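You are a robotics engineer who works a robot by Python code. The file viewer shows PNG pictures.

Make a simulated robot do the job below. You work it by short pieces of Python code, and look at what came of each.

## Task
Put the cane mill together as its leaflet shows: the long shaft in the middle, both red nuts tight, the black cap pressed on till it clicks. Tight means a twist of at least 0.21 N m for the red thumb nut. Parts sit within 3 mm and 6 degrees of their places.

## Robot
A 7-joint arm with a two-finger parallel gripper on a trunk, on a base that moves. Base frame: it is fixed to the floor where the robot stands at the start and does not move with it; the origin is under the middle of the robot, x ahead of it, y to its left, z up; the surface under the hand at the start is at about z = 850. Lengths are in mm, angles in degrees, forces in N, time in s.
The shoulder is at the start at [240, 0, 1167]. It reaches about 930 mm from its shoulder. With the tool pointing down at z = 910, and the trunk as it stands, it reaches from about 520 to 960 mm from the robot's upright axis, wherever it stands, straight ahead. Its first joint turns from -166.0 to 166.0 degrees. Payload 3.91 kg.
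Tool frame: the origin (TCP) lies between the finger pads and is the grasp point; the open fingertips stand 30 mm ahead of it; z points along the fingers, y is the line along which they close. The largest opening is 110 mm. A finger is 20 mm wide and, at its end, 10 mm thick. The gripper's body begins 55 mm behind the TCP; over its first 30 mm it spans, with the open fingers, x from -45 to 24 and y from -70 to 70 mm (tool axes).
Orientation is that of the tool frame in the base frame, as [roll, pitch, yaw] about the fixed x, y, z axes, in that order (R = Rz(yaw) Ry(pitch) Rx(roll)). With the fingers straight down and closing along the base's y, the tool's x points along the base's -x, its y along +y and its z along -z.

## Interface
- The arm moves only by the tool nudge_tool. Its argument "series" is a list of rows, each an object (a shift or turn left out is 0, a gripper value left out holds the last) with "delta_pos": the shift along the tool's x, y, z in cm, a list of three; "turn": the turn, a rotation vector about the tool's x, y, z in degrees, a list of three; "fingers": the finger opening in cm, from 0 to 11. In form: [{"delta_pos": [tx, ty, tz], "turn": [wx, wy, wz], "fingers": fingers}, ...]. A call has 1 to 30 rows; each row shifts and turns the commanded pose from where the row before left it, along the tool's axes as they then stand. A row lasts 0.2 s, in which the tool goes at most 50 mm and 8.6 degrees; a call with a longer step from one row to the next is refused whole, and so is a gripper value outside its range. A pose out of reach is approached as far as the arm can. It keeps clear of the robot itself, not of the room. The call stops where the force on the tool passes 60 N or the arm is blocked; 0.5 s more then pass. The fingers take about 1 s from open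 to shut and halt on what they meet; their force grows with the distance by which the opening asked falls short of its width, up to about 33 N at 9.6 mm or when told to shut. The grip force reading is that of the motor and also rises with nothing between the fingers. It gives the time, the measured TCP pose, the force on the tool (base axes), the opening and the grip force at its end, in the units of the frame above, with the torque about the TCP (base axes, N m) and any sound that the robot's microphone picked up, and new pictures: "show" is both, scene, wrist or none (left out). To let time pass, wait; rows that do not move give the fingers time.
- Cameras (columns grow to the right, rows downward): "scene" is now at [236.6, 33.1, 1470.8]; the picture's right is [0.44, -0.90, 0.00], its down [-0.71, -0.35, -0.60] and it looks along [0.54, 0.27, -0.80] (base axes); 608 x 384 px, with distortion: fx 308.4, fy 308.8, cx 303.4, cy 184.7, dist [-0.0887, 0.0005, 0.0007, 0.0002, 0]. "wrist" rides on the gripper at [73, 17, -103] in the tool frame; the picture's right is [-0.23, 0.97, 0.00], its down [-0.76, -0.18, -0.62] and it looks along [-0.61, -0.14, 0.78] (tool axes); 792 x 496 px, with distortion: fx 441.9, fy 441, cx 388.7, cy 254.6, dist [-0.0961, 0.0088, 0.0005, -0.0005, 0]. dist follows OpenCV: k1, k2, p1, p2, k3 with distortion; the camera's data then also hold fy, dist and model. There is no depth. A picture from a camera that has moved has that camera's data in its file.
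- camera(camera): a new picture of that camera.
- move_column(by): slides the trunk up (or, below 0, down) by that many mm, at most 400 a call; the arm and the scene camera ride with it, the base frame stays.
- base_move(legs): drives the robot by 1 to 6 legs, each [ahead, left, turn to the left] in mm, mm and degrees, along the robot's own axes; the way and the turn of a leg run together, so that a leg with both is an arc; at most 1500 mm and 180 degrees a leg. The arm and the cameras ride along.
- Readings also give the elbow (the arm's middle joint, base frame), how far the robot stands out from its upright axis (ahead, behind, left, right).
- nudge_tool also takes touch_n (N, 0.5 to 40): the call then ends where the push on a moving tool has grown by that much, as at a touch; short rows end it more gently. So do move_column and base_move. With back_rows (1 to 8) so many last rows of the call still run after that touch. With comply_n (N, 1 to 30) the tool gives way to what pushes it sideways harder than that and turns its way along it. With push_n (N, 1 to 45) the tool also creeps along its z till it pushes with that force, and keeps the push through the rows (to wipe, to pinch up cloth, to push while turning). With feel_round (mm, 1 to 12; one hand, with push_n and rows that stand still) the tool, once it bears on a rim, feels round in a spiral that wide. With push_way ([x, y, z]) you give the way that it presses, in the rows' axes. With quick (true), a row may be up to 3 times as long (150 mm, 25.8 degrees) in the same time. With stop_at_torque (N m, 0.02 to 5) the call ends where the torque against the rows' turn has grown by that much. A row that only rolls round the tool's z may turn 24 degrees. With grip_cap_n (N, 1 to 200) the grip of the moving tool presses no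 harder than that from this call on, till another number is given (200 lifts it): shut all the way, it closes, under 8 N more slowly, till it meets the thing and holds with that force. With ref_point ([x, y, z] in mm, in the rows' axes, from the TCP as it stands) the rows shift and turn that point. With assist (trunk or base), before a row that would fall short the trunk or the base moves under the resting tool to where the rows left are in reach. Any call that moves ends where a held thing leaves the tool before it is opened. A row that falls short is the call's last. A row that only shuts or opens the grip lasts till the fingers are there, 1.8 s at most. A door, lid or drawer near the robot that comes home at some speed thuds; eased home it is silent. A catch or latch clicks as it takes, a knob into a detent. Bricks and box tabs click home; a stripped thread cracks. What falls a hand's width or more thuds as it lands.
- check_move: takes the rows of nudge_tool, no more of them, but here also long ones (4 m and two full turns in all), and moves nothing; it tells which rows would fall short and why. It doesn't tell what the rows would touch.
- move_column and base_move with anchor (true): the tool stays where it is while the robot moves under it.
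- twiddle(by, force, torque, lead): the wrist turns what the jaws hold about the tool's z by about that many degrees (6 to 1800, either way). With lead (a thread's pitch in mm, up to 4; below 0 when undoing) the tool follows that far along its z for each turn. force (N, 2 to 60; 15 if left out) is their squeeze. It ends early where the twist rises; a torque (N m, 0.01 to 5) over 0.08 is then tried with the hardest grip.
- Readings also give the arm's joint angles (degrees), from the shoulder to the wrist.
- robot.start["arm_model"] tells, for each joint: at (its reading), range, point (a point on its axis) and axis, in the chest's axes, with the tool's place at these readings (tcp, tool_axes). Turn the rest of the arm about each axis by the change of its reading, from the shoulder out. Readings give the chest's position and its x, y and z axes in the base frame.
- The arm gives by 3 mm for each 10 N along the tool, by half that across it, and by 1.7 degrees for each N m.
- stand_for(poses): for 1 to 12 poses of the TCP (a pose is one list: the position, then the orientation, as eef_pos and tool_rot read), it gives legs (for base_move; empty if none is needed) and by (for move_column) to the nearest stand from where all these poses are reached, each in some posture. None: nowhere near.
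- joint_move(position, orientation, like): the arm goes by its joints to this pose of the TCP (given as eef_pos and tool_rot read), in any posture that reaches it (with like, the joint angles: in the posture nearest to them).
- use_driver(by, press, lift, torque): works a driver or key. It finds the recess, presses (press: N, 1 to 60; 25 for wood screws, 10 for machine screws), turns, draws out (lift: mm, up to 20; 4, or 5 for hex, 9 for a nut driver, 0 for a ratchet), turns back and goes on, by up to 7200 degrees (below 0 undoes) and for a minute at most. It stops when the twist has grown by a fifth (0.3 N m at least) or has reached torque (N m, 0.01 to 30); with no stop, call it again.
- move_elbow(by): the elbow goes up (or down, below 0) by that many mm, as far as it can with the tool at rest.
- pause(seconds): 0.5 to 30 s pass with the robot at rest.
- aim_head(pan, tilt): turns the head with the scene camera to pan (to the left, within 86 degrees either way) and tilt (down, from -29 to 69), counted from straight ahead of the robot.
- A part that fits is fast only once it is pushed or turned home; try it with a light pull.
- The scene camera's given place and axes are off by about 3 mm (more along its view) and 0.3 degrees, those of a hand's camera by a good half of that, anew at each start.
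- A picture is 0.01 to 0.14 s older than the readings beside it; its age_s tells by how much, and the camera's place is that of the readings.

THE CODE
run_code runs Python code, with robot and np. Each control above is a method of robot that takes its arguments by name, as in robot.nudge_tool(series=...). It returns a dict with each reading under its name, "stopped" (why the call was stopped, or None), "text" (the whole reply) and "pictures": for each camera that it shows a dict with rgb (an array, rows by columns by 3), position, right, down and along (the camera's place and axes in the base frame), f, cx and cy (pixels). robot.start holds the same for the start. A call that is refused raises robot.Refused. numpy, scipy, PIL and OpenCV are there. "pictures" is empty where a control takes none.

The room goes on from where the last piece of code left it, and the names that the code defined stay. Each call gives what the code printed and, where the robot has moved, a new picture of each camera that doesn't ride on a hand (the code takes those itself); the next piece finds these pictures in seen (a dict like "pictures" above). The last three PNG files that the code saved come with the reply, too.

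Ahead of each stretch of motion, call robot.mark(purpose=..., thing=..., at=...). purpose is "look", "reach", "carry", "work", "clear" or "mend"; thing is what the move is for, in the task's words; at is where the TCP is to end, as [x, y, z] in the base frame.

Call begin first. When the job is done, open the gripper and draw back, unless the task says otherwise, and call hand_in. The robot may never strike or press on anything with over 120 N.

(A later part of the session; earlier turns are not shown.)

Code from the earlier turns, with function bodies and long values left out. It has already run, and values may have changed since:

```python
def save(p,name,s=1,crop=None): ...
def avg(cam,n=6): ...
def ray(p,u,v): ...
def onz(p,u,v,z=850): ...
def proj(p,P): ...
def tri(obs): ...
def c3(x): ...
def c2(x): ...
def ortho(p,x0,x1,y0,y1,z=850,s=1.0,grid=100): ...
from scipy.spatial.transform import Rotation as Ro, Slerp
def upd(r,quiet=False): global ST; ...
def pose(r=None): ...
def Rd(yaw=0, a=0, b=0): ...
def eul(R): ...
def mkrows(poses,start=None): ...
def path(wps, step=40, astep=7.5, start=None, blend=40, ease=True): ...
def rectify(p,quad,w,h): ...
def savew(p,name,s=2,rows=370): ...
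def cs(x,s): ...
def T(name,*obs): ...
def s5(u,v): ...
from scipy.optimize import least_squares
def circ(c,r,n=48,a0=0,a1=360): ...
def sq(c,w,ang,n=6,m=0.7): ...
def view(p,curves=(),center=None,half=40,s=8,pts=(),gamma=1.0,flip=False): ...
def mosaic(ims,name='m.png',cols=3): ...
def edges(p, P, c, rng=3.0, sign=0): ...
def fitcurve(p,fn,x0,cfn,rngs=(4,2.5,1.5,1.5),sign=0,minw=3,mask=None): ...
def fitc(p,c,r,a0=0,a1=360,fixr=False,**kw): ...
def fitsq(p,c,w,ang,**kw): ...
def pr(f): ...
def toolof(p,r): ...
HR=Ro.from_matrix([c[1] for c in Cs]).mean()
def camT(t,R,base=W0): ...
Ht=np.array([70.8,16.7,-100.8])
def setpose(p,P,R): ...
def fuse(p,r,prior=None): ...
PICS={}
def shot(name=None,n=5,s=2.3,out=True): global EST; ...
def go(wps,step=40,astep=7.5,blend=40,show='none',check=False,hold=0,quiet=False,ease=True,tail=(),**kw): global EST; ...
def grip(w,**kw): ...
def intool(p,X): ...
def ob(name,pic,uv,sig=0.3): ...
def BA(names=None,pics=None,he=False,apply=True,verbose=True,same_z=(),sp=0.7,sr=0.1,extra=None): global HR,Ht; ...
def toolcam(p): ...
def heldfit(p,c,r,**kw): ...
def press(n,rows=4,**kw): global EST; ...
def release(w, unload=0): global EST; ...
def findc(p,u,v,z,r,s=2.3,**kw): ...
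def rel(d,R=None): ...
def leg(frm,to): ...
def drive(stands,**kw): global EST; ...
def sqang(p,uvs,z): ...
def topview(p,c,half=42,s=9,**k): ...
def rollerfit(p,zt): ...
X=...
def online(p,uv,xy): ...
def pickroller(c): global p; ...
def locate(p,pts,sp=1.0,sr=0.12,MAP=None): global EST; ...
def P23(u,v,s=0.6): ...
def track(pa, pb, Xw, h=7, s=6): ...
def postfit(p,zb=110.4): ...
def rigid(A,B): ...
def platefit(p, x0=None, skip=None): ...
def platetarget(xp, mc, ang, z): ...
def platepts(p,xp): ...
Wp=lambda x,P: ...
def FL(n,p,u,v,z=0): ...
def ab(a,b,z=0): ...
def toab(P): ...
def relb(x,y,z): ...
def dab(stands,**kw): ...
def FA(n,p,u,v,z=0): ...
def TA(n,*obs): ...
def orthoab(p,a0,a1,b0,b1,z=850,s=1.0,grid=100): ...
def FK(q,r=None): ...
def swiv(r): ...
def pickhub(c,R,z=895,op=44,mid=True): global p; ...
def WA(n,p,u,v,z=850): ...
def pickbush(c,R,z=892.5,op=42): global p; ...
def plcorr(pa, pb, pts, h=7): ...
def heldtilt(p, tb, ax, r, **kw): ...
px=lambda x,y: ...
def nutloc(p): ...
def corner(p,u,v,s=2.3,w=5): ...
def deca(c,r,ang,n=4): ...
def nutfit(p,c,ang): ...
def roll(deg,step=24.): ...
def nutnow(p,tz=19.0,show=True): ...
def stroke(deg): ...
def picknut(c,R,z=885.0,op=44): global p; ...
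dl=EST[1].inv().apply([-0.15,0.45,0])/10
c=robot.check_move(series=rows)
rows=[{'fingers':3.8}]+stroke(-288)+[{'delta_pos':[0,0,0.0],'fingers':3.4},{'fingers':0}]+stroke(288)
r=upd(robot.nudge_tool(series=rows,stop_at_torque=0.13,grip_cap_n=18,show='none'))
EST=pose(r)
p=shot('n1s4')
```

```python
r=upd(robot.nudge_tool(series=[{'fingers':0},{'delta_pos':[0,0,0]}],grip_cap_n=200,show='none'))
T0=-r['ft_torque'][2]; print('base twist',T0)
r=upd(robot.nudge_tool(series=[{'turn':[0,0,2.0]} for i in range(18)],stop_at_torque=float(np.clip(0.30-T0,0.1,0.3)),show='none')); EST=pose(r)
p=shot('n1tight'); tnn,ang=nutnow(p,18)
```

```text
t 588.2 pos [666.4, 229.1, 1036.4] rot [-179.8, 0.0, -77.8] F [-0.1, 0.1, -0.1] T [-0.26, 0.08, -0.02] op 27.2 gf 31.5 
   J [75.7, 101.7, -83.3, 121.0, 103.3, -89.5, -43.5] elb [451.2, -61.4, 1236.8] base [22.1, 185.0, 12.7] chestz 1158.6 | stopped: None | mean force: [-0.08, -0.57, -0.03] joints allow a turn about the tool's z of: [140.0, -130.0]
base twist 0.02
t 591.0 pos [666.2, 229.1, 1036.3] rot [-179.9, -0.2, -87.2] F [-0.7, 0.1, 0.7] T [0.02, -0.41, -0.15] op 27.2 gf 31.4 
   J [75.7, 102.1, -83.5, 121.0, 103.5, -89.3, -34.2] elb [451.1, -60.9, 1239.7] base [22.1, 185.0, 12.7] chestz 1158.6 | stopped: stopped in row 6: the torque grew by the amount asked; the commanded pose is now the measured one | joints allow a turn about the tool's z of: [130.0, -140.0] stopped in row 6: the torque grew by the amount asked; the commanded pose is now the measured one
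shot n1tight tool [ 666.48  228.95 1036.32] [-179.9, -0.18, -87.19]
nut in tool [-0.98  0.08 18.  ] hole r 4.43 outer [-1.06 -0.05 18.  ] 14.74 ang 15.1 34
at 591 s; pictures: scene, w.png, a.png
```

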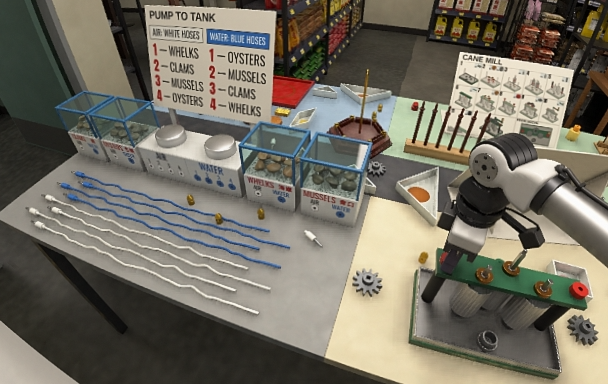

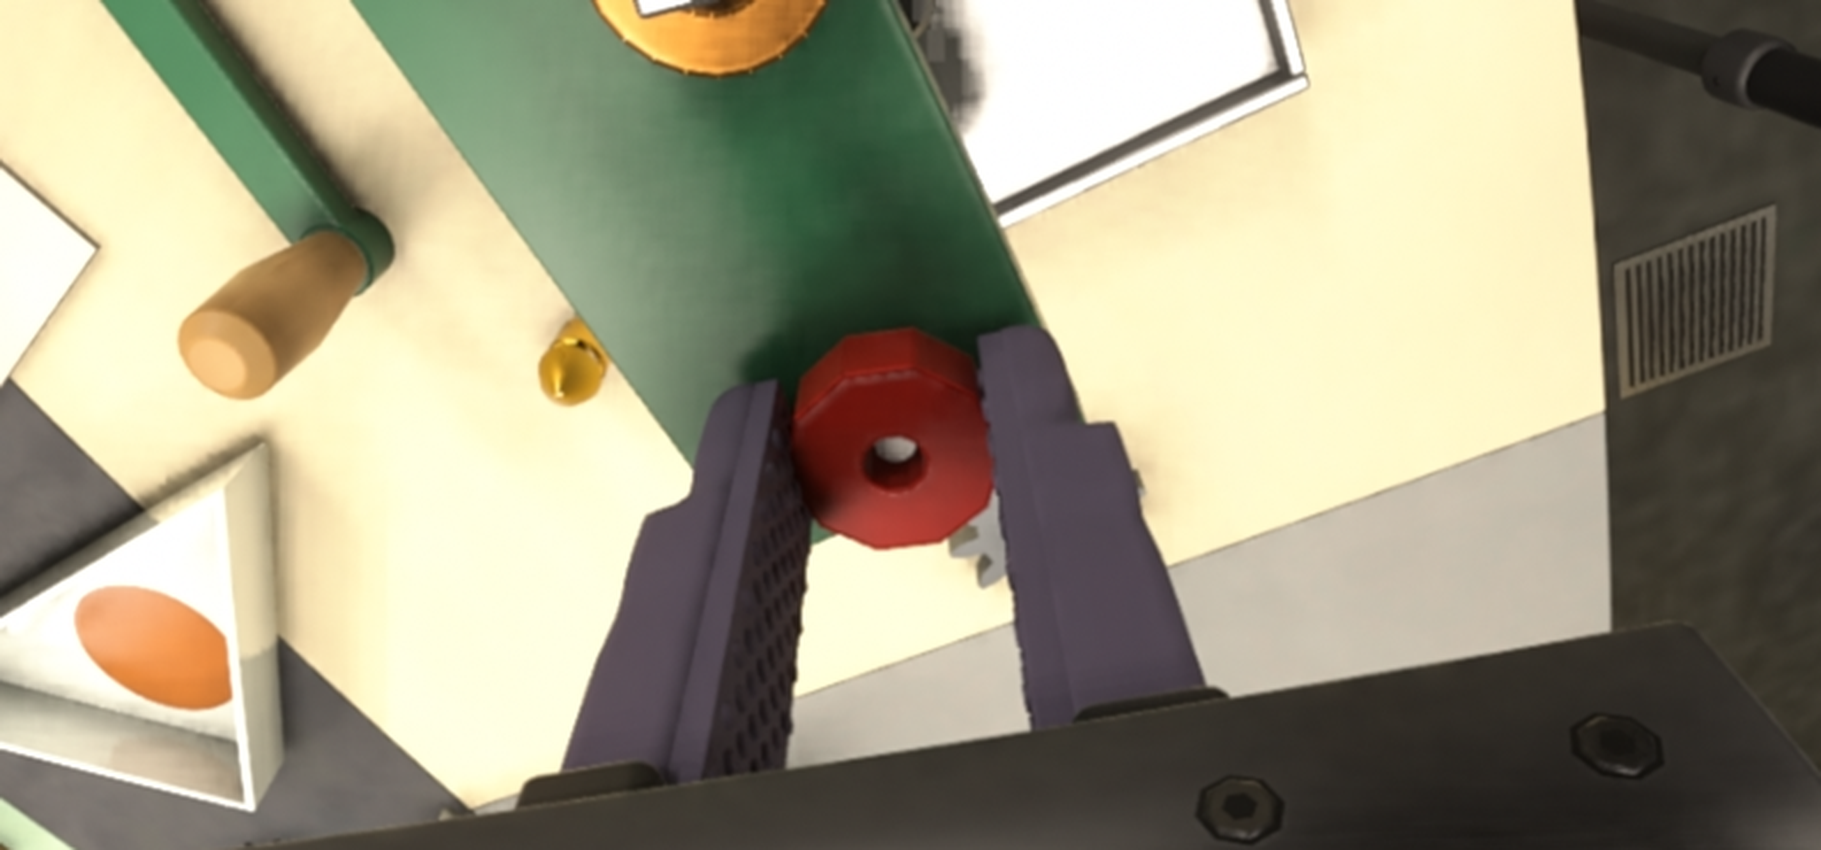

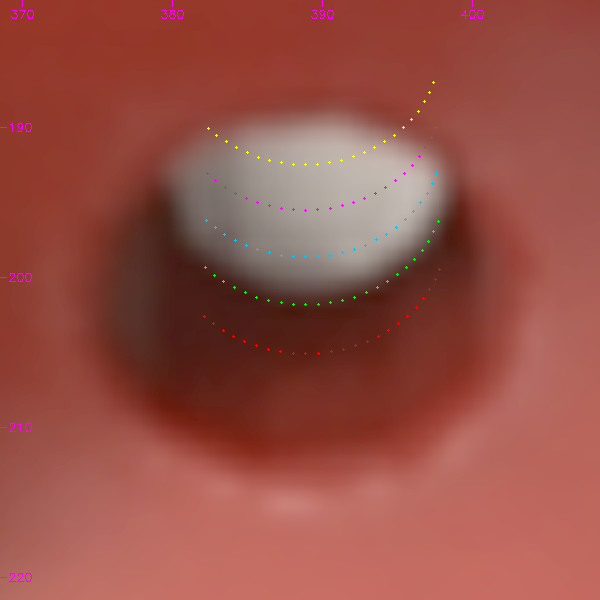

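```python
r=upd(robot.nudge_tool(series=[{'turn':[0,0,1.0]},{'turn':[0,0,1.0]},{'delta_pos':[0,0,0]}],show='none')); Ts=[r['ft_torque'][2]]
r=upd(robot.pause(seconds=0.5),True); Ts.append(r['ft_torque'][2]); print(Ts); EST=pose(r)
p=shot('n1tight2',out=False); tnn,ang=nutnow(p,18,False)
```

```text
t 591.7 pos [666.2, 229.1, 1036.3] rot [-179.8, -0.1, -88.1] F [-3.4, -1.8, 0.2] T [-0.02, -0.19, 0.23] op 27.2 gf 32.1 
   J [75.6, 102.1, -83.5, 121.0, 103.5, -89.3, -33.3] elb [449.9, -60.3, 1238.1] base [22.0, 185.0, 12.7] chestz 1158.6 | stopped: None | joints allow a turn about the tool's z of: [130.0, -140.0]
[0.23, 0.22]
shot n1tight2 tool [ 666.57  228.27 1036.5 ] [-179.9, -0.22, -88.21]
nut in tool [-0.96  0.09 18.  ] hole r 4.42 outer [-0.87 -0.02 18.  ] 14.89 ang 14.1 35
at 592 s; pictures: scene
```

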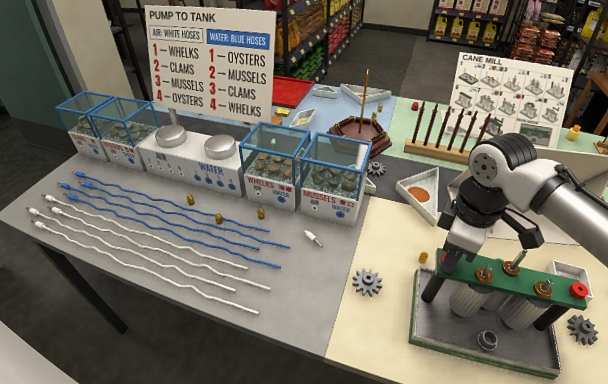

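```python
r=upd(robot.nudge_tool(series=[{'turn':[0,0,0.75]},{'turn':[0,0,0.75]},{'delta_pos':[0,0,0]}],show='none')); Ts=[r['ft_torque'][2]]
r=upd(robot.pause(seconds=0.5),True); Ts.append(r['ft_torque'][2]); print(Ts); EST=pose(r)
p=shot('n1tight3',out=False); tnn,ang=nutnow(p,18,False)
```

```text
t 593.1 pos [666.2, 229.1, 1036.3] rot [-179.9, -0.2, -89.7] F [-3.1, -2.6, 1.0] T [0.06, -0.05, 0.3] op 27.2 gf 31.5 
   J [75.6, 102.2, -83.6, 120.9, 103.6, -89.3, -31.6] elb [452.5, -60.2, 1238.4] base [22.0, 185.0, 12.7] chestz 1158.7 | stopped: None | joints allow a turn about the tool's z of: [130.0, -140.0]
[0.3, 0.23]
shot n1tight3 tool [ 666.37  228.45 1036.48] [179.94, -0.22, -89.9]
nut in tool [-0.95  0.09 18.  ] hole r 4.43 outer [-0.88 -0.03 18.  ] 14.86 ang 14.1 34
at 594 s; pictures: scene
```

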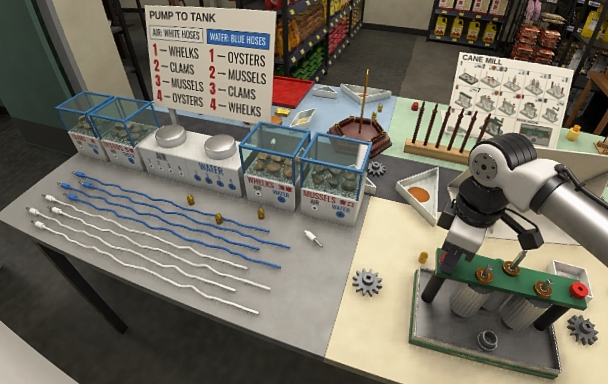

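```python
r=upd(robot.nudge_tool(series=[{'turn':[0,0,1.2]},{'turn':[0,0,1.2]},{'turn':[0,0,1.1]},{'delta_pos':[0,0,0]}],show='none')); Ts=[r['ft_torque'][2]]
r=upd(robot.pause(seconds=0.5),True); Ts.append(r['ft_torque'][2]); print(Ts); EST=pose(r)
p=shot('n1tight4',out=False); tnn,ang=nutnow(p,18,False)
# shaft squares, from the close pictures so far
for nm in ['t2in','t3in','n2low','n2t1','n2t5','back']:
    q=PICS[nm]; out=[]
    for n,z,a0 in [('sL',1032,3),('sR',1032,31)]:
        c=np.array([X[n][0],X[n][1],z]); uv=proj(q,c)
        if 15<uv[0]<777 and 15<uv[1]<270:
            fs=max([fitsq(q,c+[dx,dy,0],7.5,a0,rngs=(5,3,2,1.5)) for dx,dy in [(0,0),(2,0),(-2,0),(0,2),(0,-2),(2,2)]],key=lambda f:f['n']-20*f['res']-10*abs(f['w']-7.5))
            out.append((n,fs['c'].round(1).tolist(),round(fs['w'],2),round(fs['ang'],1),fs['n'],round(fs['res'],2)))
    print(nm,out)
```

```text
t 594.4 pos [666.2, 229.1, 1036.3] rot [-179.9, -0.2, -93.1] F [-1.6, -2.1, -0.2] T [-0.07, -0.09, 0.34] op 27.2 gf 32.3 
   J [75.5, 102.4, -83.7, 120.9, 103.8, -89.2, -28.3] elb [453.4, -57.1, 1239.0] base [22.0, 185.0, 12.7] chestz 1158.7 | stopped: None | joints allow a turn about the tool's z of: [120.0, -140.0]
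[0.34, 0.27]
shot n1tight4 tool [ 666.47  228.38 1036.44] [179.96, -0.4, -93.38]
nut in tool [-0.97  0.07 18.  ] hole r 4.44 outer [-1.11  0.02 18.  ] 14.74 ang 12.8 36
t2in [('sL', [674.4, 164.5, 1032.0], np.float64(7.42), np.float64(4.2), 23, 0.25), ('sR', [704.9, 62.6, 1032.0], np.float64(7.74), np.float64(32.9), 20, 0.12)]
t3in [('sL', [676.1, 167.9, 1032.0], np.float64(7.39), np.float64(2.4), 22, 0.16), ('sR', [706.6, 64.7, 1032.0], np.float64(7.26), np.float64(31.5), 22, 0.14)]
n2low [('sR', [704.6, 65.7, 1032.0], np.float64(7.33), np.float64(34.0), 24, 0.28)]
n2t1 [('sR', [703.3, 66.6, 1032.0], np.float64(7.73), np.float64(33.8), 24, 0.25)]
n2t5 [('sR', [703.4, 65.2, 1032.0], np.float64(7.37), np.float64(35.3), 23, 0.27)]
back [('sL', [675.3, 165.2, 1032.0], np.float64(7.56), np.float64(0.7), 24, 0.2), ('sR', [705.3, 62.5, 1032.0], np.float64(7.78), np.float64(20.1), 8, 0.08)]
at 595 s; pictures: scene
```

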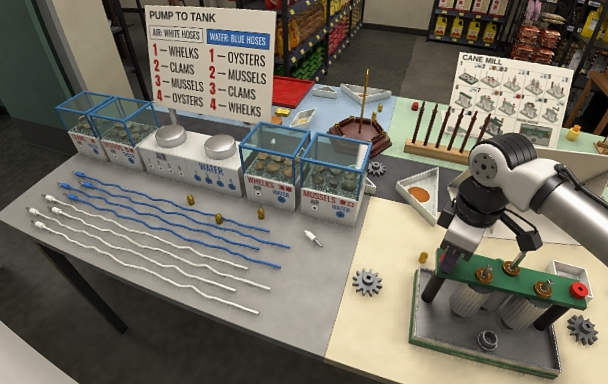

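```python
r=release(44)
GL=np.array([638.3,357.3,876.5]); RGL=Rd(14)
robot.mark(purpose="reach",thing="gear",at=[638.3,357.3,895.0])
P0=EST[0].copy(); Rc=EST[1]
r=go([(P0+[0,0,25],Rc,44),(P0+[-5,30,55],Rd(62),44),(GL+[0,0,190],Rd(22),44),(GL+[0,0,98],RGL,44)],step=42,astep=8.2,blend=25)
p=shot('gLover')
def gearfit(p,c,a0):
    best=None
    for d in ([0,0],[2.5,0],[-2.5,0],[0,2.5],[0,-2.5]):
        fs=fitsq(p,np.array(c)+[d[0],d[1],0],8.9,a0,rngs=(6,3,2,1.5)); sc=fs['n']-20*fs['res']-10*abs(fs['w']-8.9)
        if best is None or sc>best[0]: best=(sc,fs)
    fs=best[1]; fc=fitc(p,fs['c'],12.7,rngs=(2.5,1.5)); pr(fs); pr(fc); return fs,fc
fs,fc=gearfit(p,GL,14)
mosaic([topview(p,fs['c']-[0,0,14.5],half=42,s=10)],'m.png')
```

```text
t 596.5 pos [666.2, 229.1, 1036.3] rot [180.0, -0.3, -93.4] F [-0.6, -0.8, 0.2] T [-0.02, 0.0, -0.03] op 43.9 gf 0.0 
   J [75.5, 102.4, -83.7, 120.8, 103.8, -89.2, -28.1] elb [453.4, -57.1, 1239.0] base [22.1, 185.0, 12.7] chestz 1158.6 | stopped: None | mean force: [0.14, 0.15, -0.18] joints allow a turn about the tool's z of: [130.0, -140.0]
t 599.5 pos [640.9, 358.9, 975.4] rot [179.6, 0.0, -166.4] F [-0.5, 0.3, 0.1] T [0.0, 0.02, 0.0] op 43.9 gf 0.1 
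   J [56.8, 103.4, -94.9, 123.8, 98.7, -78.3, 64.7] elb [534.8, 18.8, 1247.0] base [22.0, 185.0, 12.7] chestz 1165.7 | stopped: None | joints allow a turn about the tool's z of: [110.0, -230.0]
shot gLover tool [640.33 358.74 975.01] [179.65, -0.0, -166.4]
{'c': [638.07, 356.89, 876.5], 'w': 9.36, 'ang': 12.19, 'res': 0.03, 'n': 24, 'uv': [382.82, 103.71]}
{'c': [637.91, 356.88, 876.5], 'r': 12.39, 'res': 0.16, 'n': 41, 'uv': [382.79, 103.38]}
at 600 s; pictures: scene, w.png, m.png
```

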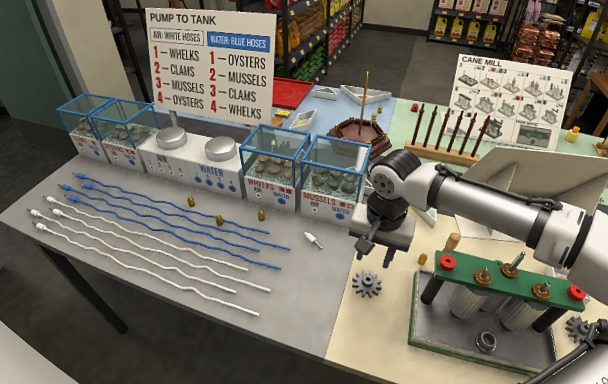

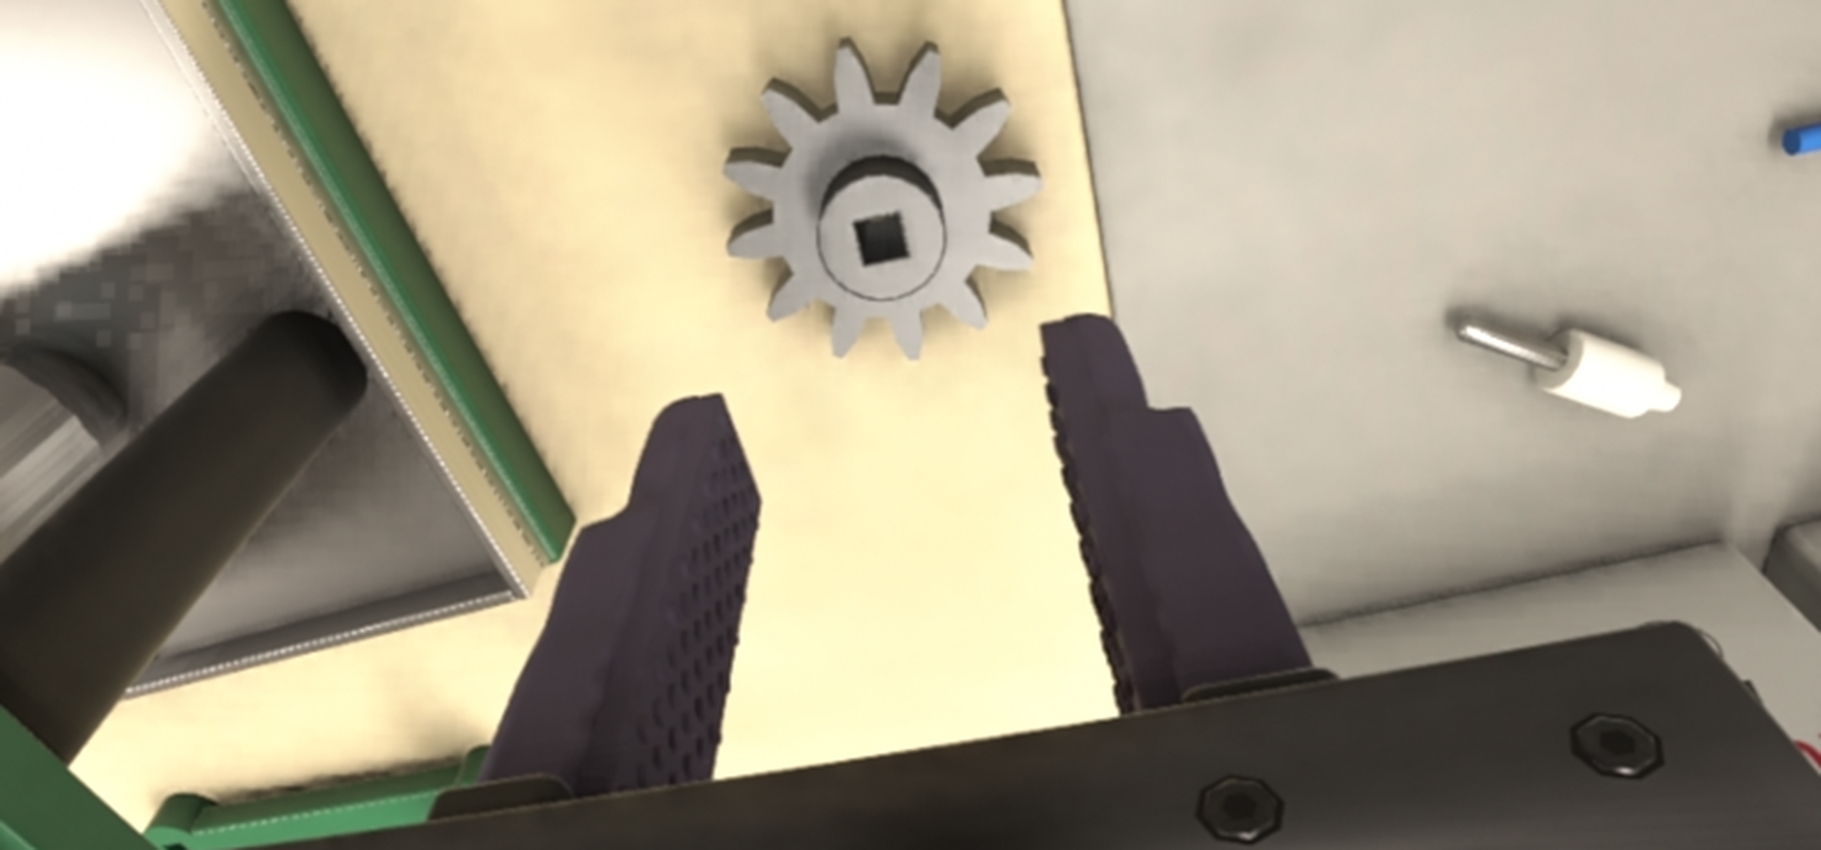

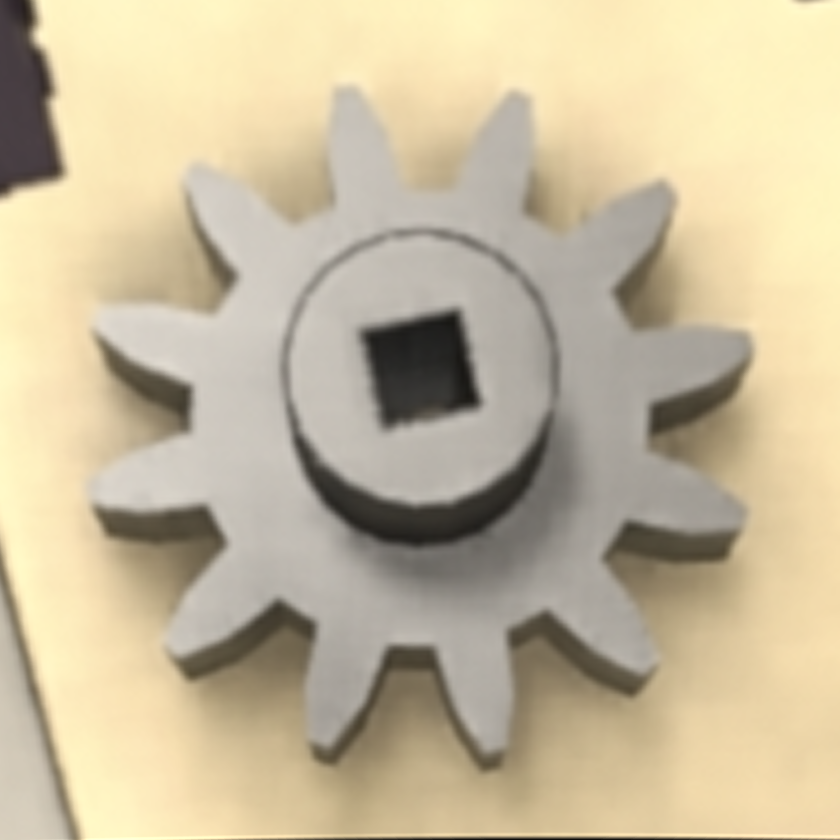

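```python
def pickgear(c,R,z=895,op=42):
    global p
    r=go([([c[0],c[1],z+25],R,op),([c[0],c[1],z],R,op)],step=25,blend=10)
    p=shot('pre',out=False); yaw=eul(p['tR'])[2]+180
    fs,fc=gearfit(p,[p['tp'][0],p['tp'][1],876.5],yaw); t=intool(p,fs['c']); print(t)
    if not(np.abs(t[:2]).max()<3 and fs['n']>18 and abs(fs['w']-9.1)<0.6):
        savew(p,'w.png',2.3); raise Exception('hub not between the fingers')
    r=grip(0); assert 21<r['opening']<27
    return t
def heldgear(p,t):
    q=toolcam(p); fs,fc=gearfit(q,[-t[0],t[1],-t[2]],0)
    return fs['c']*[-1,1,-1],fs['ang'],q,fs,fc
GL=fs['c'].copy(); RGL=Rd(12.4)
tg_=pickgear(GL,RGL)
RLs=Rd(3.0)
robot.mark(purpose="carry",thing="gear",at=[674.5,164.2,1056.0])
r=go([(GL+[0,0,205],RGL),([672,222,1108],RLs)],step=42,blend=60)
p=shot('gLmill')
tg_,ga,q,fs,fc=heldgear(p,tg_); print(tg_,ga)
```

```text
t 601.0 pos [637.6, 356.6, 895.0] rot [-179.8, 0.1, -167.3] F [0.4, 0.2, 0.7] T [-0.03, 0.02, 0.0] op 41.9 gf 0.1 
   J [54.8, 97.5, -105.3, 123.5, 87.8, -73.2, 68.0] elb [545.0, 21.7, 1206.1] base [22.1, 185.0, 12.7] chestz 1167.4 | stopped: None | joints allow a turn about the tool's z of: [100.0, -240.0]
shot pre tool [637.58 356.44 895.25] [-179.84, 0.06, -167.29]
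{'c': [638.82, 357.63, 876.5], 'w': 9.43, 'ang': 12.6, 'res': 0.02, 'n': 23, 'uv': [391.9, 201.55]}
{'c': [639.12, 357.71, 876.5], 'r': 12.98, 'res': 0.19, 'n': 48, 'uv': [392.14, 202.34]}
[-1.45824948  0.94639019 18.75358412]
t 601.9 pos [637.3, 356.8, 895.1] rot [-179.9, 0.1, -167.8] F [0.3, 0.1, 0.0] T [0.05, 0.01, -0.03] op 23.1 gf 33.6 
   J [54.8, 97.4, -105.2, 123.6, 87.7, -73.2, 68.6] elb [549.4, 21.9, 1204.3] base [22.0, 185.0, 12.7] chestz 1167.4 | stopped: None | mean force: [-0.32, 0.17, 0.18] joints allow a turn about the tool's z of: [100.0, -240.0]
t 604.2 pos [669.7, 220.7, 1107.8] rot [-179.9, 0.5, -177.2] F [0.5, -0.6, -2.2] T [0.03, -0.01, 0.01] op 23.1 gf 33.1 
   J [76.6, 105.4, -76.2, 117.3, 109.7, -94.5, 53.3] elb [440.9, -55.1, 1270.7] base [22.0, 185.0, 12.7] chestz 1166.6 | stopped: None | joints allow a turn about the tool's z of: [70.0, -230.0]
shot gLmill tool [ 670.22  220.72 1107.45] [-179.92, 0.44, -177.26]
{'c': [1.56, -0.18, -18.75], 'w': 9.28, 'ang': -0.07, 'res': 0.13, 'n': 24, 'uv': [388.49, 202.5]}
{'c': [1.46, -0.11, -18.75], 'r': 12.6, 'res': 0.25, 'n': 38, 'uv': [388.65, 202.19]}
[-1.55750816 -0.18390236 18.75358412] -0.06775170621120116
at 604 s; pictures: scene, w.png
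```

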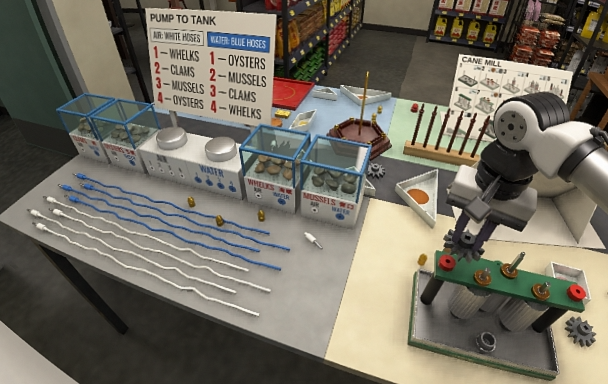

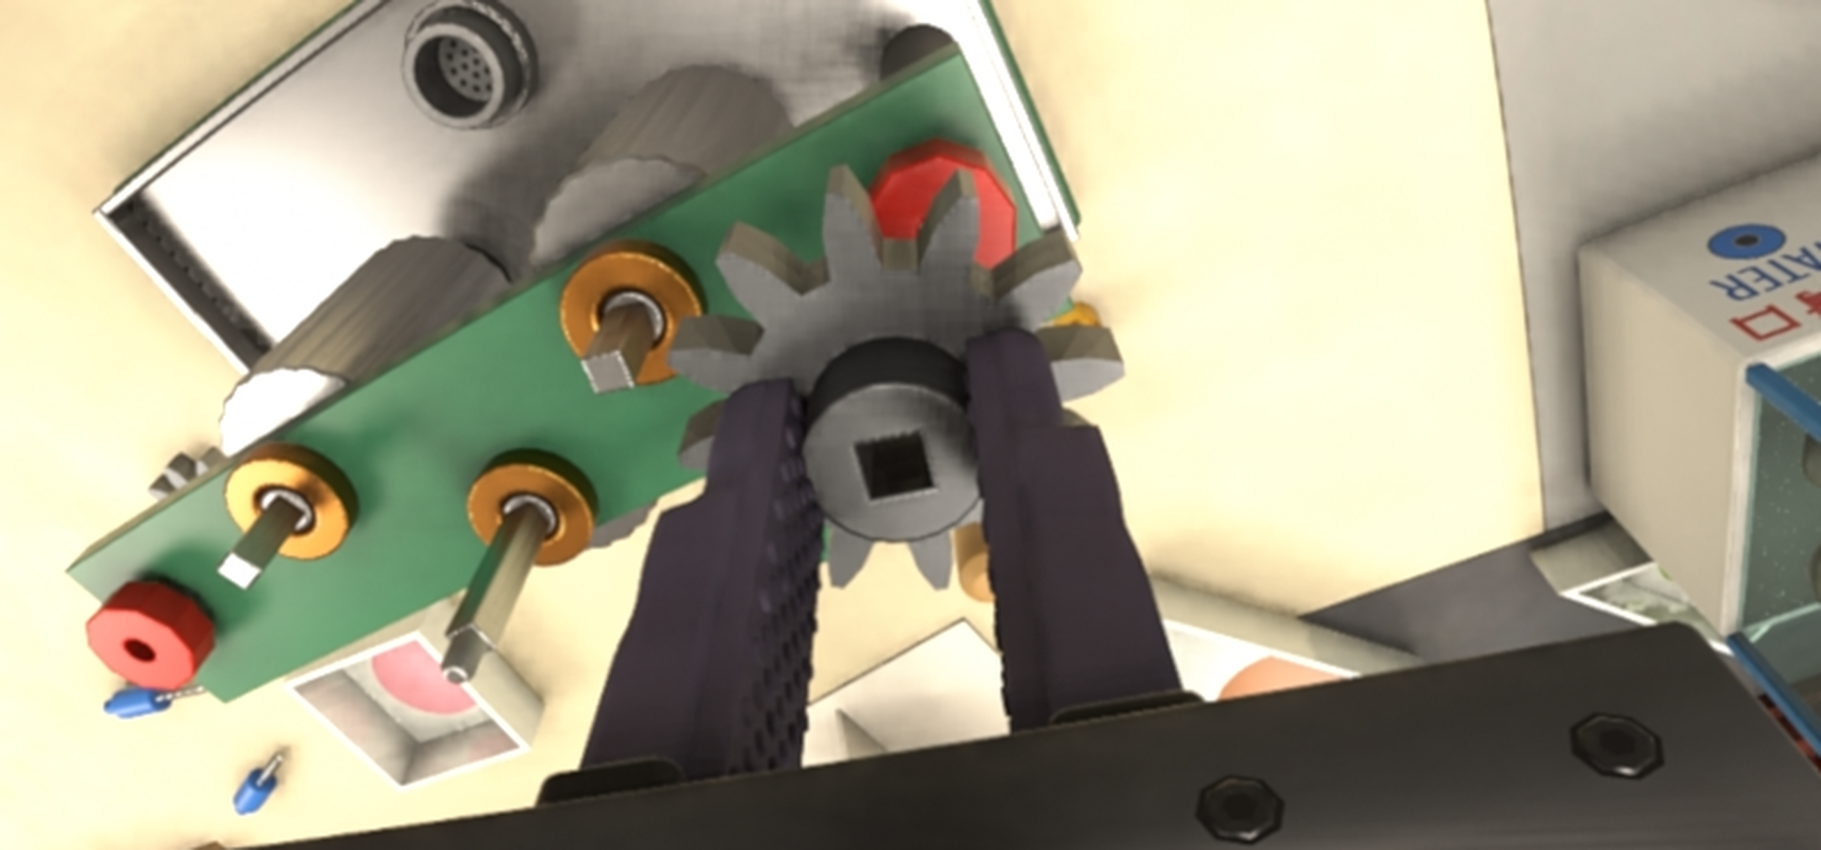

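```python
def sqtip(p,uv,a0,z=1032):
    c=onz(p,uv[0],uv[1],z) if len(uv)==2 else np.array(uv)
    return max([fitsq(p,c+[dx,dy,0],7.5,a0,rngs=(4,2.5,1.5)) for dx,dy in [(0,0),(1.5,0),(-1.5,0),(0,1.5),(0,-1.5)]],key=lambda f:f['n']-20*f['res']-10*abs(f['w']-7.5))
U=lambda u,v:(cs(u,2.3),cs(v,2.3))
fL=sqtip(p,U(609,371),3); pr(fL); fR=sqtip(p,U(240,570),33); pr(fR)
MP={'tL':fL['c'],'tR':fR['c'],'tM':onz(p,*U(454,675),1065),'cFL':onz(p,*U(959,50),1003),'cFR':onz(p,*U(67,571),1003),'cBR':onz(p,*U(222,702),1003)}
for n,uv in [('bM',(531,514)),('bR',(287,511)),('bL',(632,317))]:
    f=fitc(p,onz(p,*U(*uv),1011),14.7,rngs=(3,2,1.5)); pr(f); MP[n]=f['c']
f=fitc(p,onz(p,*U(141,649),1018),4.4,rngs=(3,2,1.5)); pr(f); MP['nR']=f['c']
print({k:v.round(2).tolist() for k,v in MP.items()})
ims=[view(p,[sq(fL['c'],fL['w'],fL['ang']),circ(MP['bL'],14.7),sq([*fL['c'][:2],1009],8,fL['ang'])],center=fL['uv']+[5,-12],half=40,s=9),view(p,[sq([*MP['tM'][:2],1054.5],8,16.3),circ(MP['tM'],2),circ(MP['bM'],14.7),sq([*MP['bM'][:2],1009],8,16.3)],center=(215,255),half=50,s=7.2)]
mosaic(ims)
pOver=p; aL=fL['ang']
```

```text
{'c': [676.01, 163.41, 1032.0], 'w': 7.4, 'ang': 3.15, 'res': 0.13, 'n': 19, 'uv': [262.76, 161.67]}
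{'c': [706.83, 61.05, 1032.0], 'w': 7.15, 'ang': 32.51, 'res': 0.08, 'n': 23, 'uv': [102.82, 248.55]}
{'c': [718.36, 123.64, 1011.0], 'r': 14.94, 'res': 0.24, 'n': 42, 'uv': [230.21, 224.77]}
{'c': [704.89, 64.52, 1011.0], 'r': 14.62, 'res': 0.3, 'n': 45, 'uv': [124.37, 221.73]}
{'c': [675.35, 164.63, 1011.0], 'r': 14.95, 'res': 0.23, 'n': 36, 'uv': [274.63, 139.77]}
{'c': [734.64, 2.75, 1018.0], 'r': 4.12, 'res': 0.12, 'n': 48, 'uv': [60.27, 282.7]}
{'tL': [676.01, 163.41, 1032.0], 'tR': [706.83, 61.05, 1032.0], 'tM': [718.38, 123.28, 1065.0], 'cFL': [637.37, 239.18, 1003.0], 'cFR': [714.94, -17.75, 1003.0], 'cBR': [768.9, -2.31, 1003.0], 'bM': [718.36, 123.64, 1011.0], 'bR': [704.89, 64.52, 1011.0], 'bL': [675.35, 164.63, 1011.0], 'nR': [734.64, 2.75, 1018.0]}
at 604 s; pictures: m.png
```

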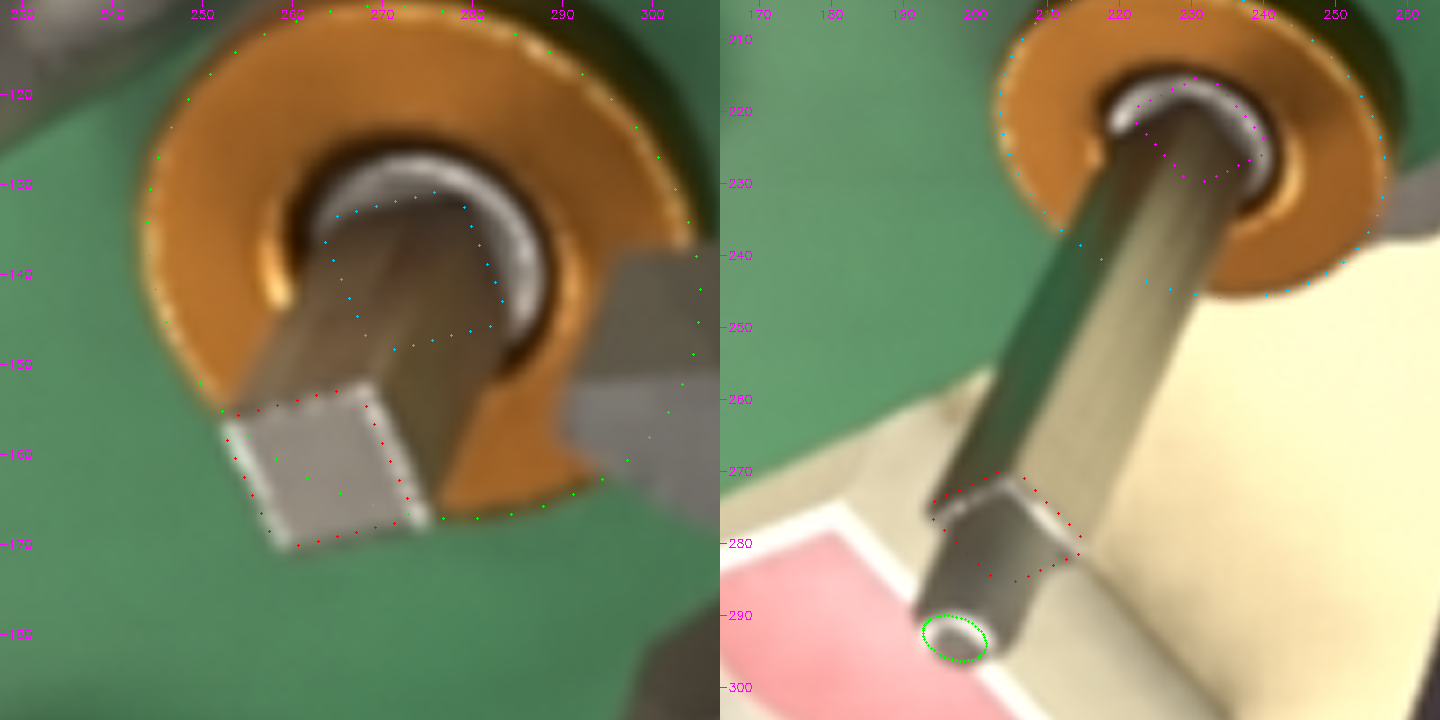

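```python
OBS={}
def addobs(nm,**pts):
    q=PICS[nm]; o=OBS.setdefault(nm,{})
    for n,uv in pts.items():
        uv=U(*uv)
        if n in('tL','tR'): f=sqtip(q,uv,3 if n=='tL' else 33,1034.5); ok=f['n']>=17; u=f['uv']
        elif n[0]=='b': f=fitc(q,onz(q,*uv,1011),14.7,rngs=(4,2,1.5)); ok=f['n']>=30 and abs(f['r']-14.7)<0.45; u=f['uv']
        elif n[0]=='n': f=fitc(q,onz(q,*uv,1018),4.35,rngs=(3,2,1.5)); ok=f['n']>=35; u=f['uv']
        else: ok=True; u=np.array(uv)
        if ok: o[n]=np.array(u)
        else: print('skip',nm,n)
addobs('gLmill',tL=(609,371),tR=(240,570),tM=(454,675),cFL=(959,50),cFR=(67,571),cBR=(222,702),bM=(531,514),bR=(287,511),bL=(632,317),nR=(141,649))
addobs('back',cFL=(1810,291),cFR=(770,497),cBR=(829,653),cBL=(1759,475),bL=(1501,412),bM=(1300,540),tL=(1548,463),nR=(850,595))
addobs('t3over',cFR=(475,216),cBR=(595,428),cBL=(1759,187),tL=(1490,122),tM=(1234,427),bM=(1166,265))
addobs('t3in',cFR=(356,449),cBR=(532,672),tL=(1742,391),tR=(899,548),bL=(1640,283),bM=(1262,512))
addobs('n2rod',cFR=(765,173),tR=(1304,204),tM=(1741,409),bR=(1259,153),bM=(1553,259))
addobs('n2low',cFR=(737,251),cBR=(842,556),tR=(1399,302),bR=(1331,231),bM=(1663,355))
addobs('n2t1',cBR=(1043,172),cFR=(975,520),tR=(378,517),bR=(437,420))
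addobs('n2t5',cBR=(1133,314),cFR=(889,573),tR=(351,309),bR=(430,229),nR=(895,472))
addobs('t2in',cBR=(190,631),cBL=(1788,304),tL=(1325,192),bL=(1254,125),tM=(896,708))
addobs('n1s3',cFL=(694,364),cBL=(1080,220),nL=(894,461))
addobs('t1over',cFL=(1295,87),cBL=(1299,346),cFR=(138,392),cBR=(270,570))
init=dict(MP); init['cBL']=np.array([692.5,255.5,1003]); init['nL']=np.array([665.8,231,1018]); init['tL']=np.array([675,164.6,1034.5]); init['tR']=np.array([704.5,64.5,1034.5])
def bundle(OBS,init):
    names=sorted(init); pics=sorted(OBS)
    def f(x):
        Pn={n:x[3*i:3*i+3] for i,n in enumerate(names)}; out=[]; o=3*len(names)
        for k,nm in enumerate(pics):
            d=x[o+6*k:o+6*k+6]; q=PICS[nm]; R=Ro.from_rotvec(d[3:],degrees=True)*q['tR']; c=camT(q['tp']+d[:3]+R.apply(Ht),R*HR)
            ns=list(OBS[nm]); out+=list(np.ravel((np.atleast_2d(proj(c,[Pn[n] for n in ns]))-np.array([OBS[nm][n] for n in ns]))/0.5))+list(d[:3]/1.0)+list(d[3:]/0.15)
        zs=[Pn[n][2] for n in('cFL','cFR','cBL','cBR')]; out+=list((np.array(zs)-np.mean(zs))/0.3)
        return np.array(out)
    x0=np.r_[np.ravel([init[n] for n in names]),np.zeros(6*len(pics))]
    s=least_squares(f,x0,loss='soft_l1',f_scale=2); x=s.x
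    print('rms',np.sqrt(np.mean(s.fun**2)).round(2)); o=3*len(names)
    for k,nm in enumerate(pics): print(' ',nm,x[o+6*k:o+6*k+6].round(2))
    return {n:x[3*i:3*i+3] for i,n in enumerate(names)}
MP=bundle(OBS,init)
for n,v in MP.items(): print(n,v.round(2))
```

```text
skip back bM
rms 0.69
  back [ 0.17  0.54  1.3  -0.05 -0.03  0.07]
  gLmill [-0.22  0.39 -0.16 -0.03  0.   -0.07]
  n1s3 [-0.99 -0.3  -1.22 -0.01  0.02  0.05]
  n2low [ 0.9  -0.03 -0.5  -0.04  0.02 -0.08]
  n2rod [ 1.04  0.   -0.34 -0.03  0.04 -0.08]
  n2t1 [-1.   -1.25 -0.53  0.07  0.02  0.15]
  n2t5 [-0.54 -1.   -0.2  -0.04  0.03 -0.03]
  t1over [-0.12  0.51 -0.05  0.04 -0.04  0.06]
  t2in [ 0.51  0.72  1.05  0.06 -0.12 -0.04]
  t3in [ 0.04 -0.19 -0.13 -0.02  0.02 -0.02]
  t3over [ 0.2   0.41  1.01 -0.02 -0.05 -0.02]
bL [ 674.81  164.79 1010.45]
bM [ 718.54  123.45 1010.3 ]
bR [ 704.61   64.2  1010.44]
cBL [ 692.31  255.99 1002.36]
cBR [ 769.65   -2.73 1002.26]
cFL [ 637.4   239.66 1002.32]
cFR [ 714.93  -18.99 1002.09]
nL [ 665.17  230.15 1018.1 ]
nR [ 733.5     4.04 1018.81]
tL [ 674.67  164.89 1034.11]
tM [ 718.17  123.51 1064.64]
tR [ 704.6    64.21 1034.19]
at 604 s; pictures: none, as the robot has not moved
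```

```python
def autoloc(p,names,sp=2.0,sr=0.2,man={}):
    for it in range(2):
        pts={n:[*U(*uv),0.7] for n,uv in man.items()}
        for n in names:
            c=MP[n]
            if n in('tL','tR'): f=sqtip(p,c,3 if n=='tL' else 33); ok=f['n']>=17 and abs(f['w']-7.4)<0.5
            elif n[0]=='b': f=fitc(p,c,14.7,rngs=(5,3,1.5)); ok=f['n']>=28 and abs(f['r']-14.7)<0.45
            elif n[0]=='n': f=max([fitc(p,c+[dx,dy,0],4.35,rngs=(4,2,1.5)) for dx,dy in [(0,0),(1.5,0),(-1.5,0),(0,1.5),(0,-1.5)]],key=lambda f:f['n']-20*f['res']-20*abs(f['r']-4.35)); ok=f['n']>=35 and abs(f['r']-4.35)<0.4
            if ok: pts[n]=[*f['uv'],0.6]
        if it==0: P0,R0_=p['tp'].copy(),p['tR']
        else: setpose(p,P0,R0_)
        locate(p,pts,sp=sp,sr=sr,MAP=MP)
tg_=np.array([-1.5,-0.15,18.75]); gb=tg_+[0,0,26.5]
EST=(EST[0]+[-0.22,0.39,-0.16],EST[1])
tgt=np.array([674.7,164.85,1037.3])-RLs.apply(gb)
r=go([(tgt+[0,8,12],RLs),(tgt,RLs)],step=25,blend=12)
p=shot('gLlow')
```

```text
t 605.5 pos [673.9, 164.6, 1082.4] rot [179.8, -0.2, -177.1] F [-0.1, -0.6, -2.6] T [0.03, 0.02, 0.01] op 23.1 gf 33.0 
   J [82.7, 102.3, -78.5, 116.5, 106.4, -94.7, 45.7] elb [409.7, -80.5, 1250.1] base [22.1, 185.0, 12.7] chestz 1165.6 | stopped: None | joints allow a turn about the tool's z of: [90.0, -220.0]
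shot gLlow tool [ 673.15  164.46 1082.37] [179.85, -0.23, -177.17]
at 605 s; pictures: scene, w.png
```

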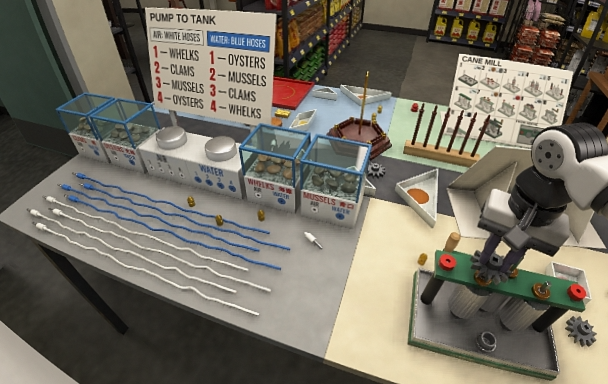

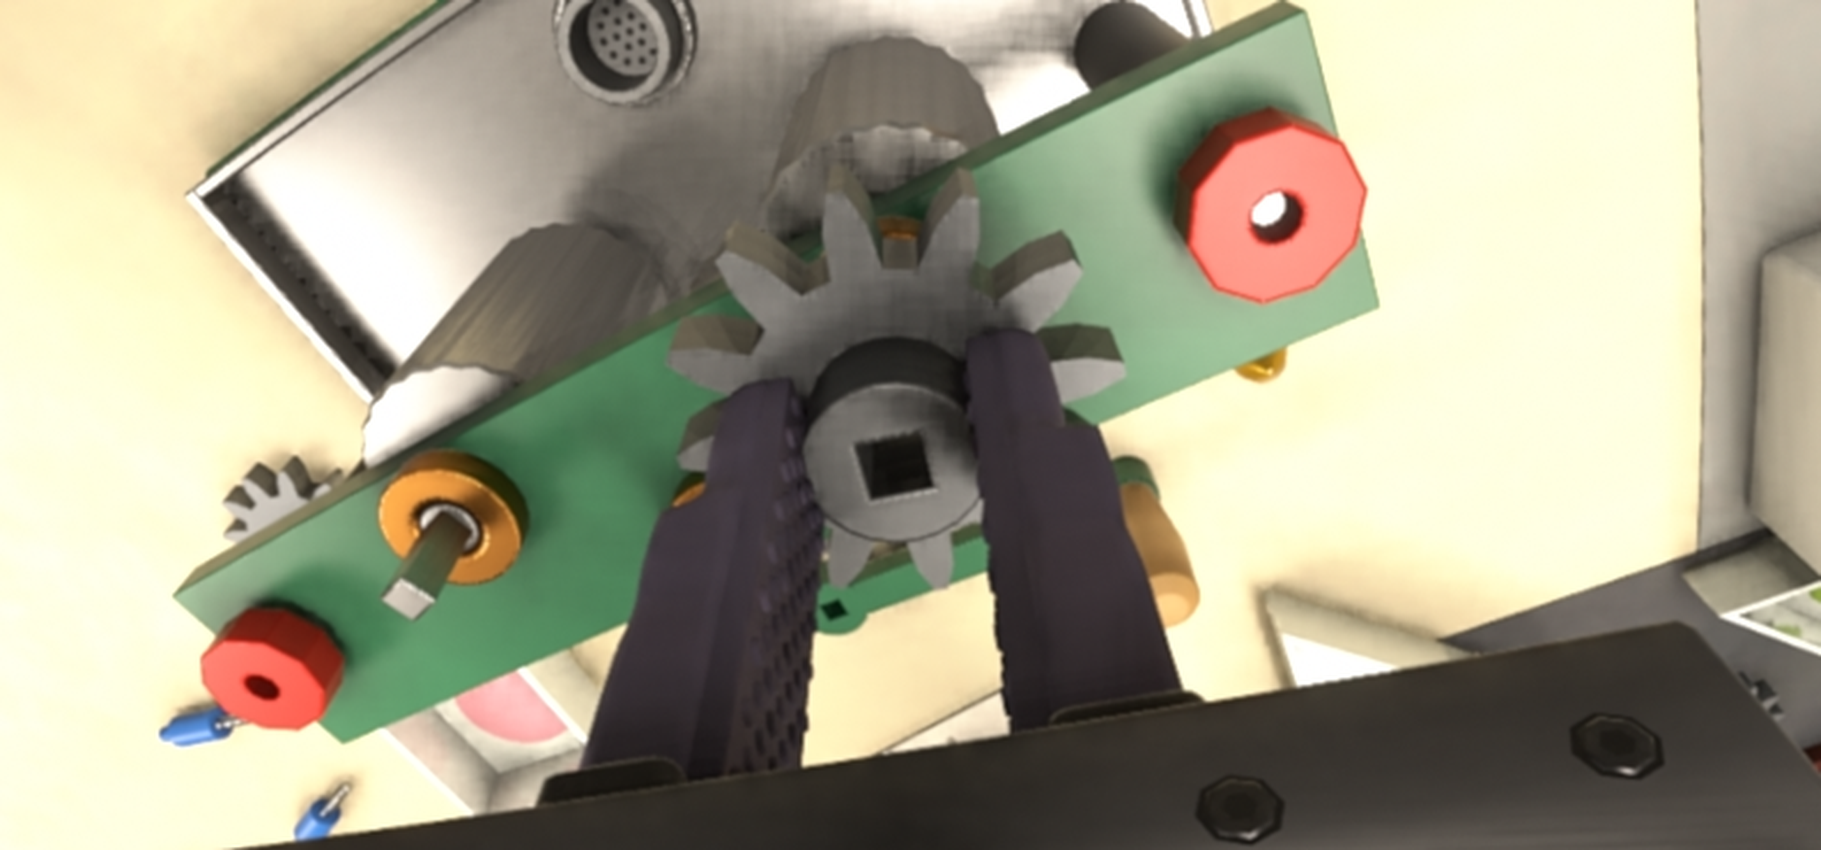

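```python
autoloc(p,['tR','bR','nR','nL'],man={'cFL':(1306,12),'cBL':(1378,305),'cFR':(174,596),'cBR':(344,743)})
t2,ga,q,fs,fc=heldgear(p,tg_); print(t2,ga)
bot=p['tp']+p['tR'].apply(t2+[0,0,26.5]); d=MP['tL']-bot; print('tip-bottom',d.round(2),'yaw',eul(p['tR']))
```

```text
locate [-0.21  0.72 -0.5  -0.15 -0.12  0.02] {'cFL': [0.2, -0.2], 'cBL': [0.5, 1.3], 'cFR': [-0.5, -0.0], 'cBR': [-0.7, 0.2], 'tR': [1.1, -0.1], 'bR': [0.1, 0.2], 'nR': [0.0, -0.0], 'nL': [-0.9, -0.8]}
locate [-0.22  0.7  -0.49 -0.14 -0.13  0.02] {'cFL': [0.2, -0.2], 'cBL': [0.5, 1.3], 'cFR': [-0.5, -0.0], 'cBR': [-0.7, 0.2], 'tR': [1.1, -0.1], 'bR': [0.1, 0.2], 'nR': [0.1, -0.0], 'nL': [-0.9, -0.8]}
{'c': [1.54, -0.18, -18.75], 'w': 9.25, 'ang': -0.12, 'res': 0.15, 'n': 24, 'uv': [388.49, 202.46]}
{'c': [1.46, -0.12, -18.75], 'r': 12.61, 'res': 0.26, 'n': 36, 'uv': [388.61, 202.2]}
[-1.54109984 -0.18066018 18.75      ] -0.11937810144679802
tip-bottom [ 0.28 -0.16 -2.52] yaw [180.0, -0.11, -177.15]
at 605 s; pictures: none, as the robot has not moved
```

```python
robot.mark(purpose="work",thing="gear",at=[float(EST[0][0]),float(EST[0][1]),1055.7])
P0=EST[0].copy(); Rc=EST[1]
r=go([(P0+[0.1,-0.15,-2],Rc),(P0+[0.0,-0.15,-6],Rc),(P0+[-0.2,-0.15,-28.7],Rc)],step=3.0,blend=0,ease=False,touch_n=11)
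p=shot('gLin')
```

```text
t 607.9 pos [673.4, 164.2, 1054.3] rot [179.8, -0.1, -177.0] F [1.4, 0.4, -0.6] T [-0.03, 0.0, 0.0] op 23.1 gf 33.4 
   J [82.8, 99.9, -81.2, 118.0, 103.0, -93.0, 46.2] elb [411.2, -83.2, 1234.0] base [22.1, 185.0, 12.7] chestz 1165.9 | stopped: None | joints allow a turn about the tool's z of: [120.0, -220.0]
shot gLin tool [ 673.38  164.04 1054.27] [179.86, -0.09, -177.15]
at 608 s; pictures: scene, w.png
```

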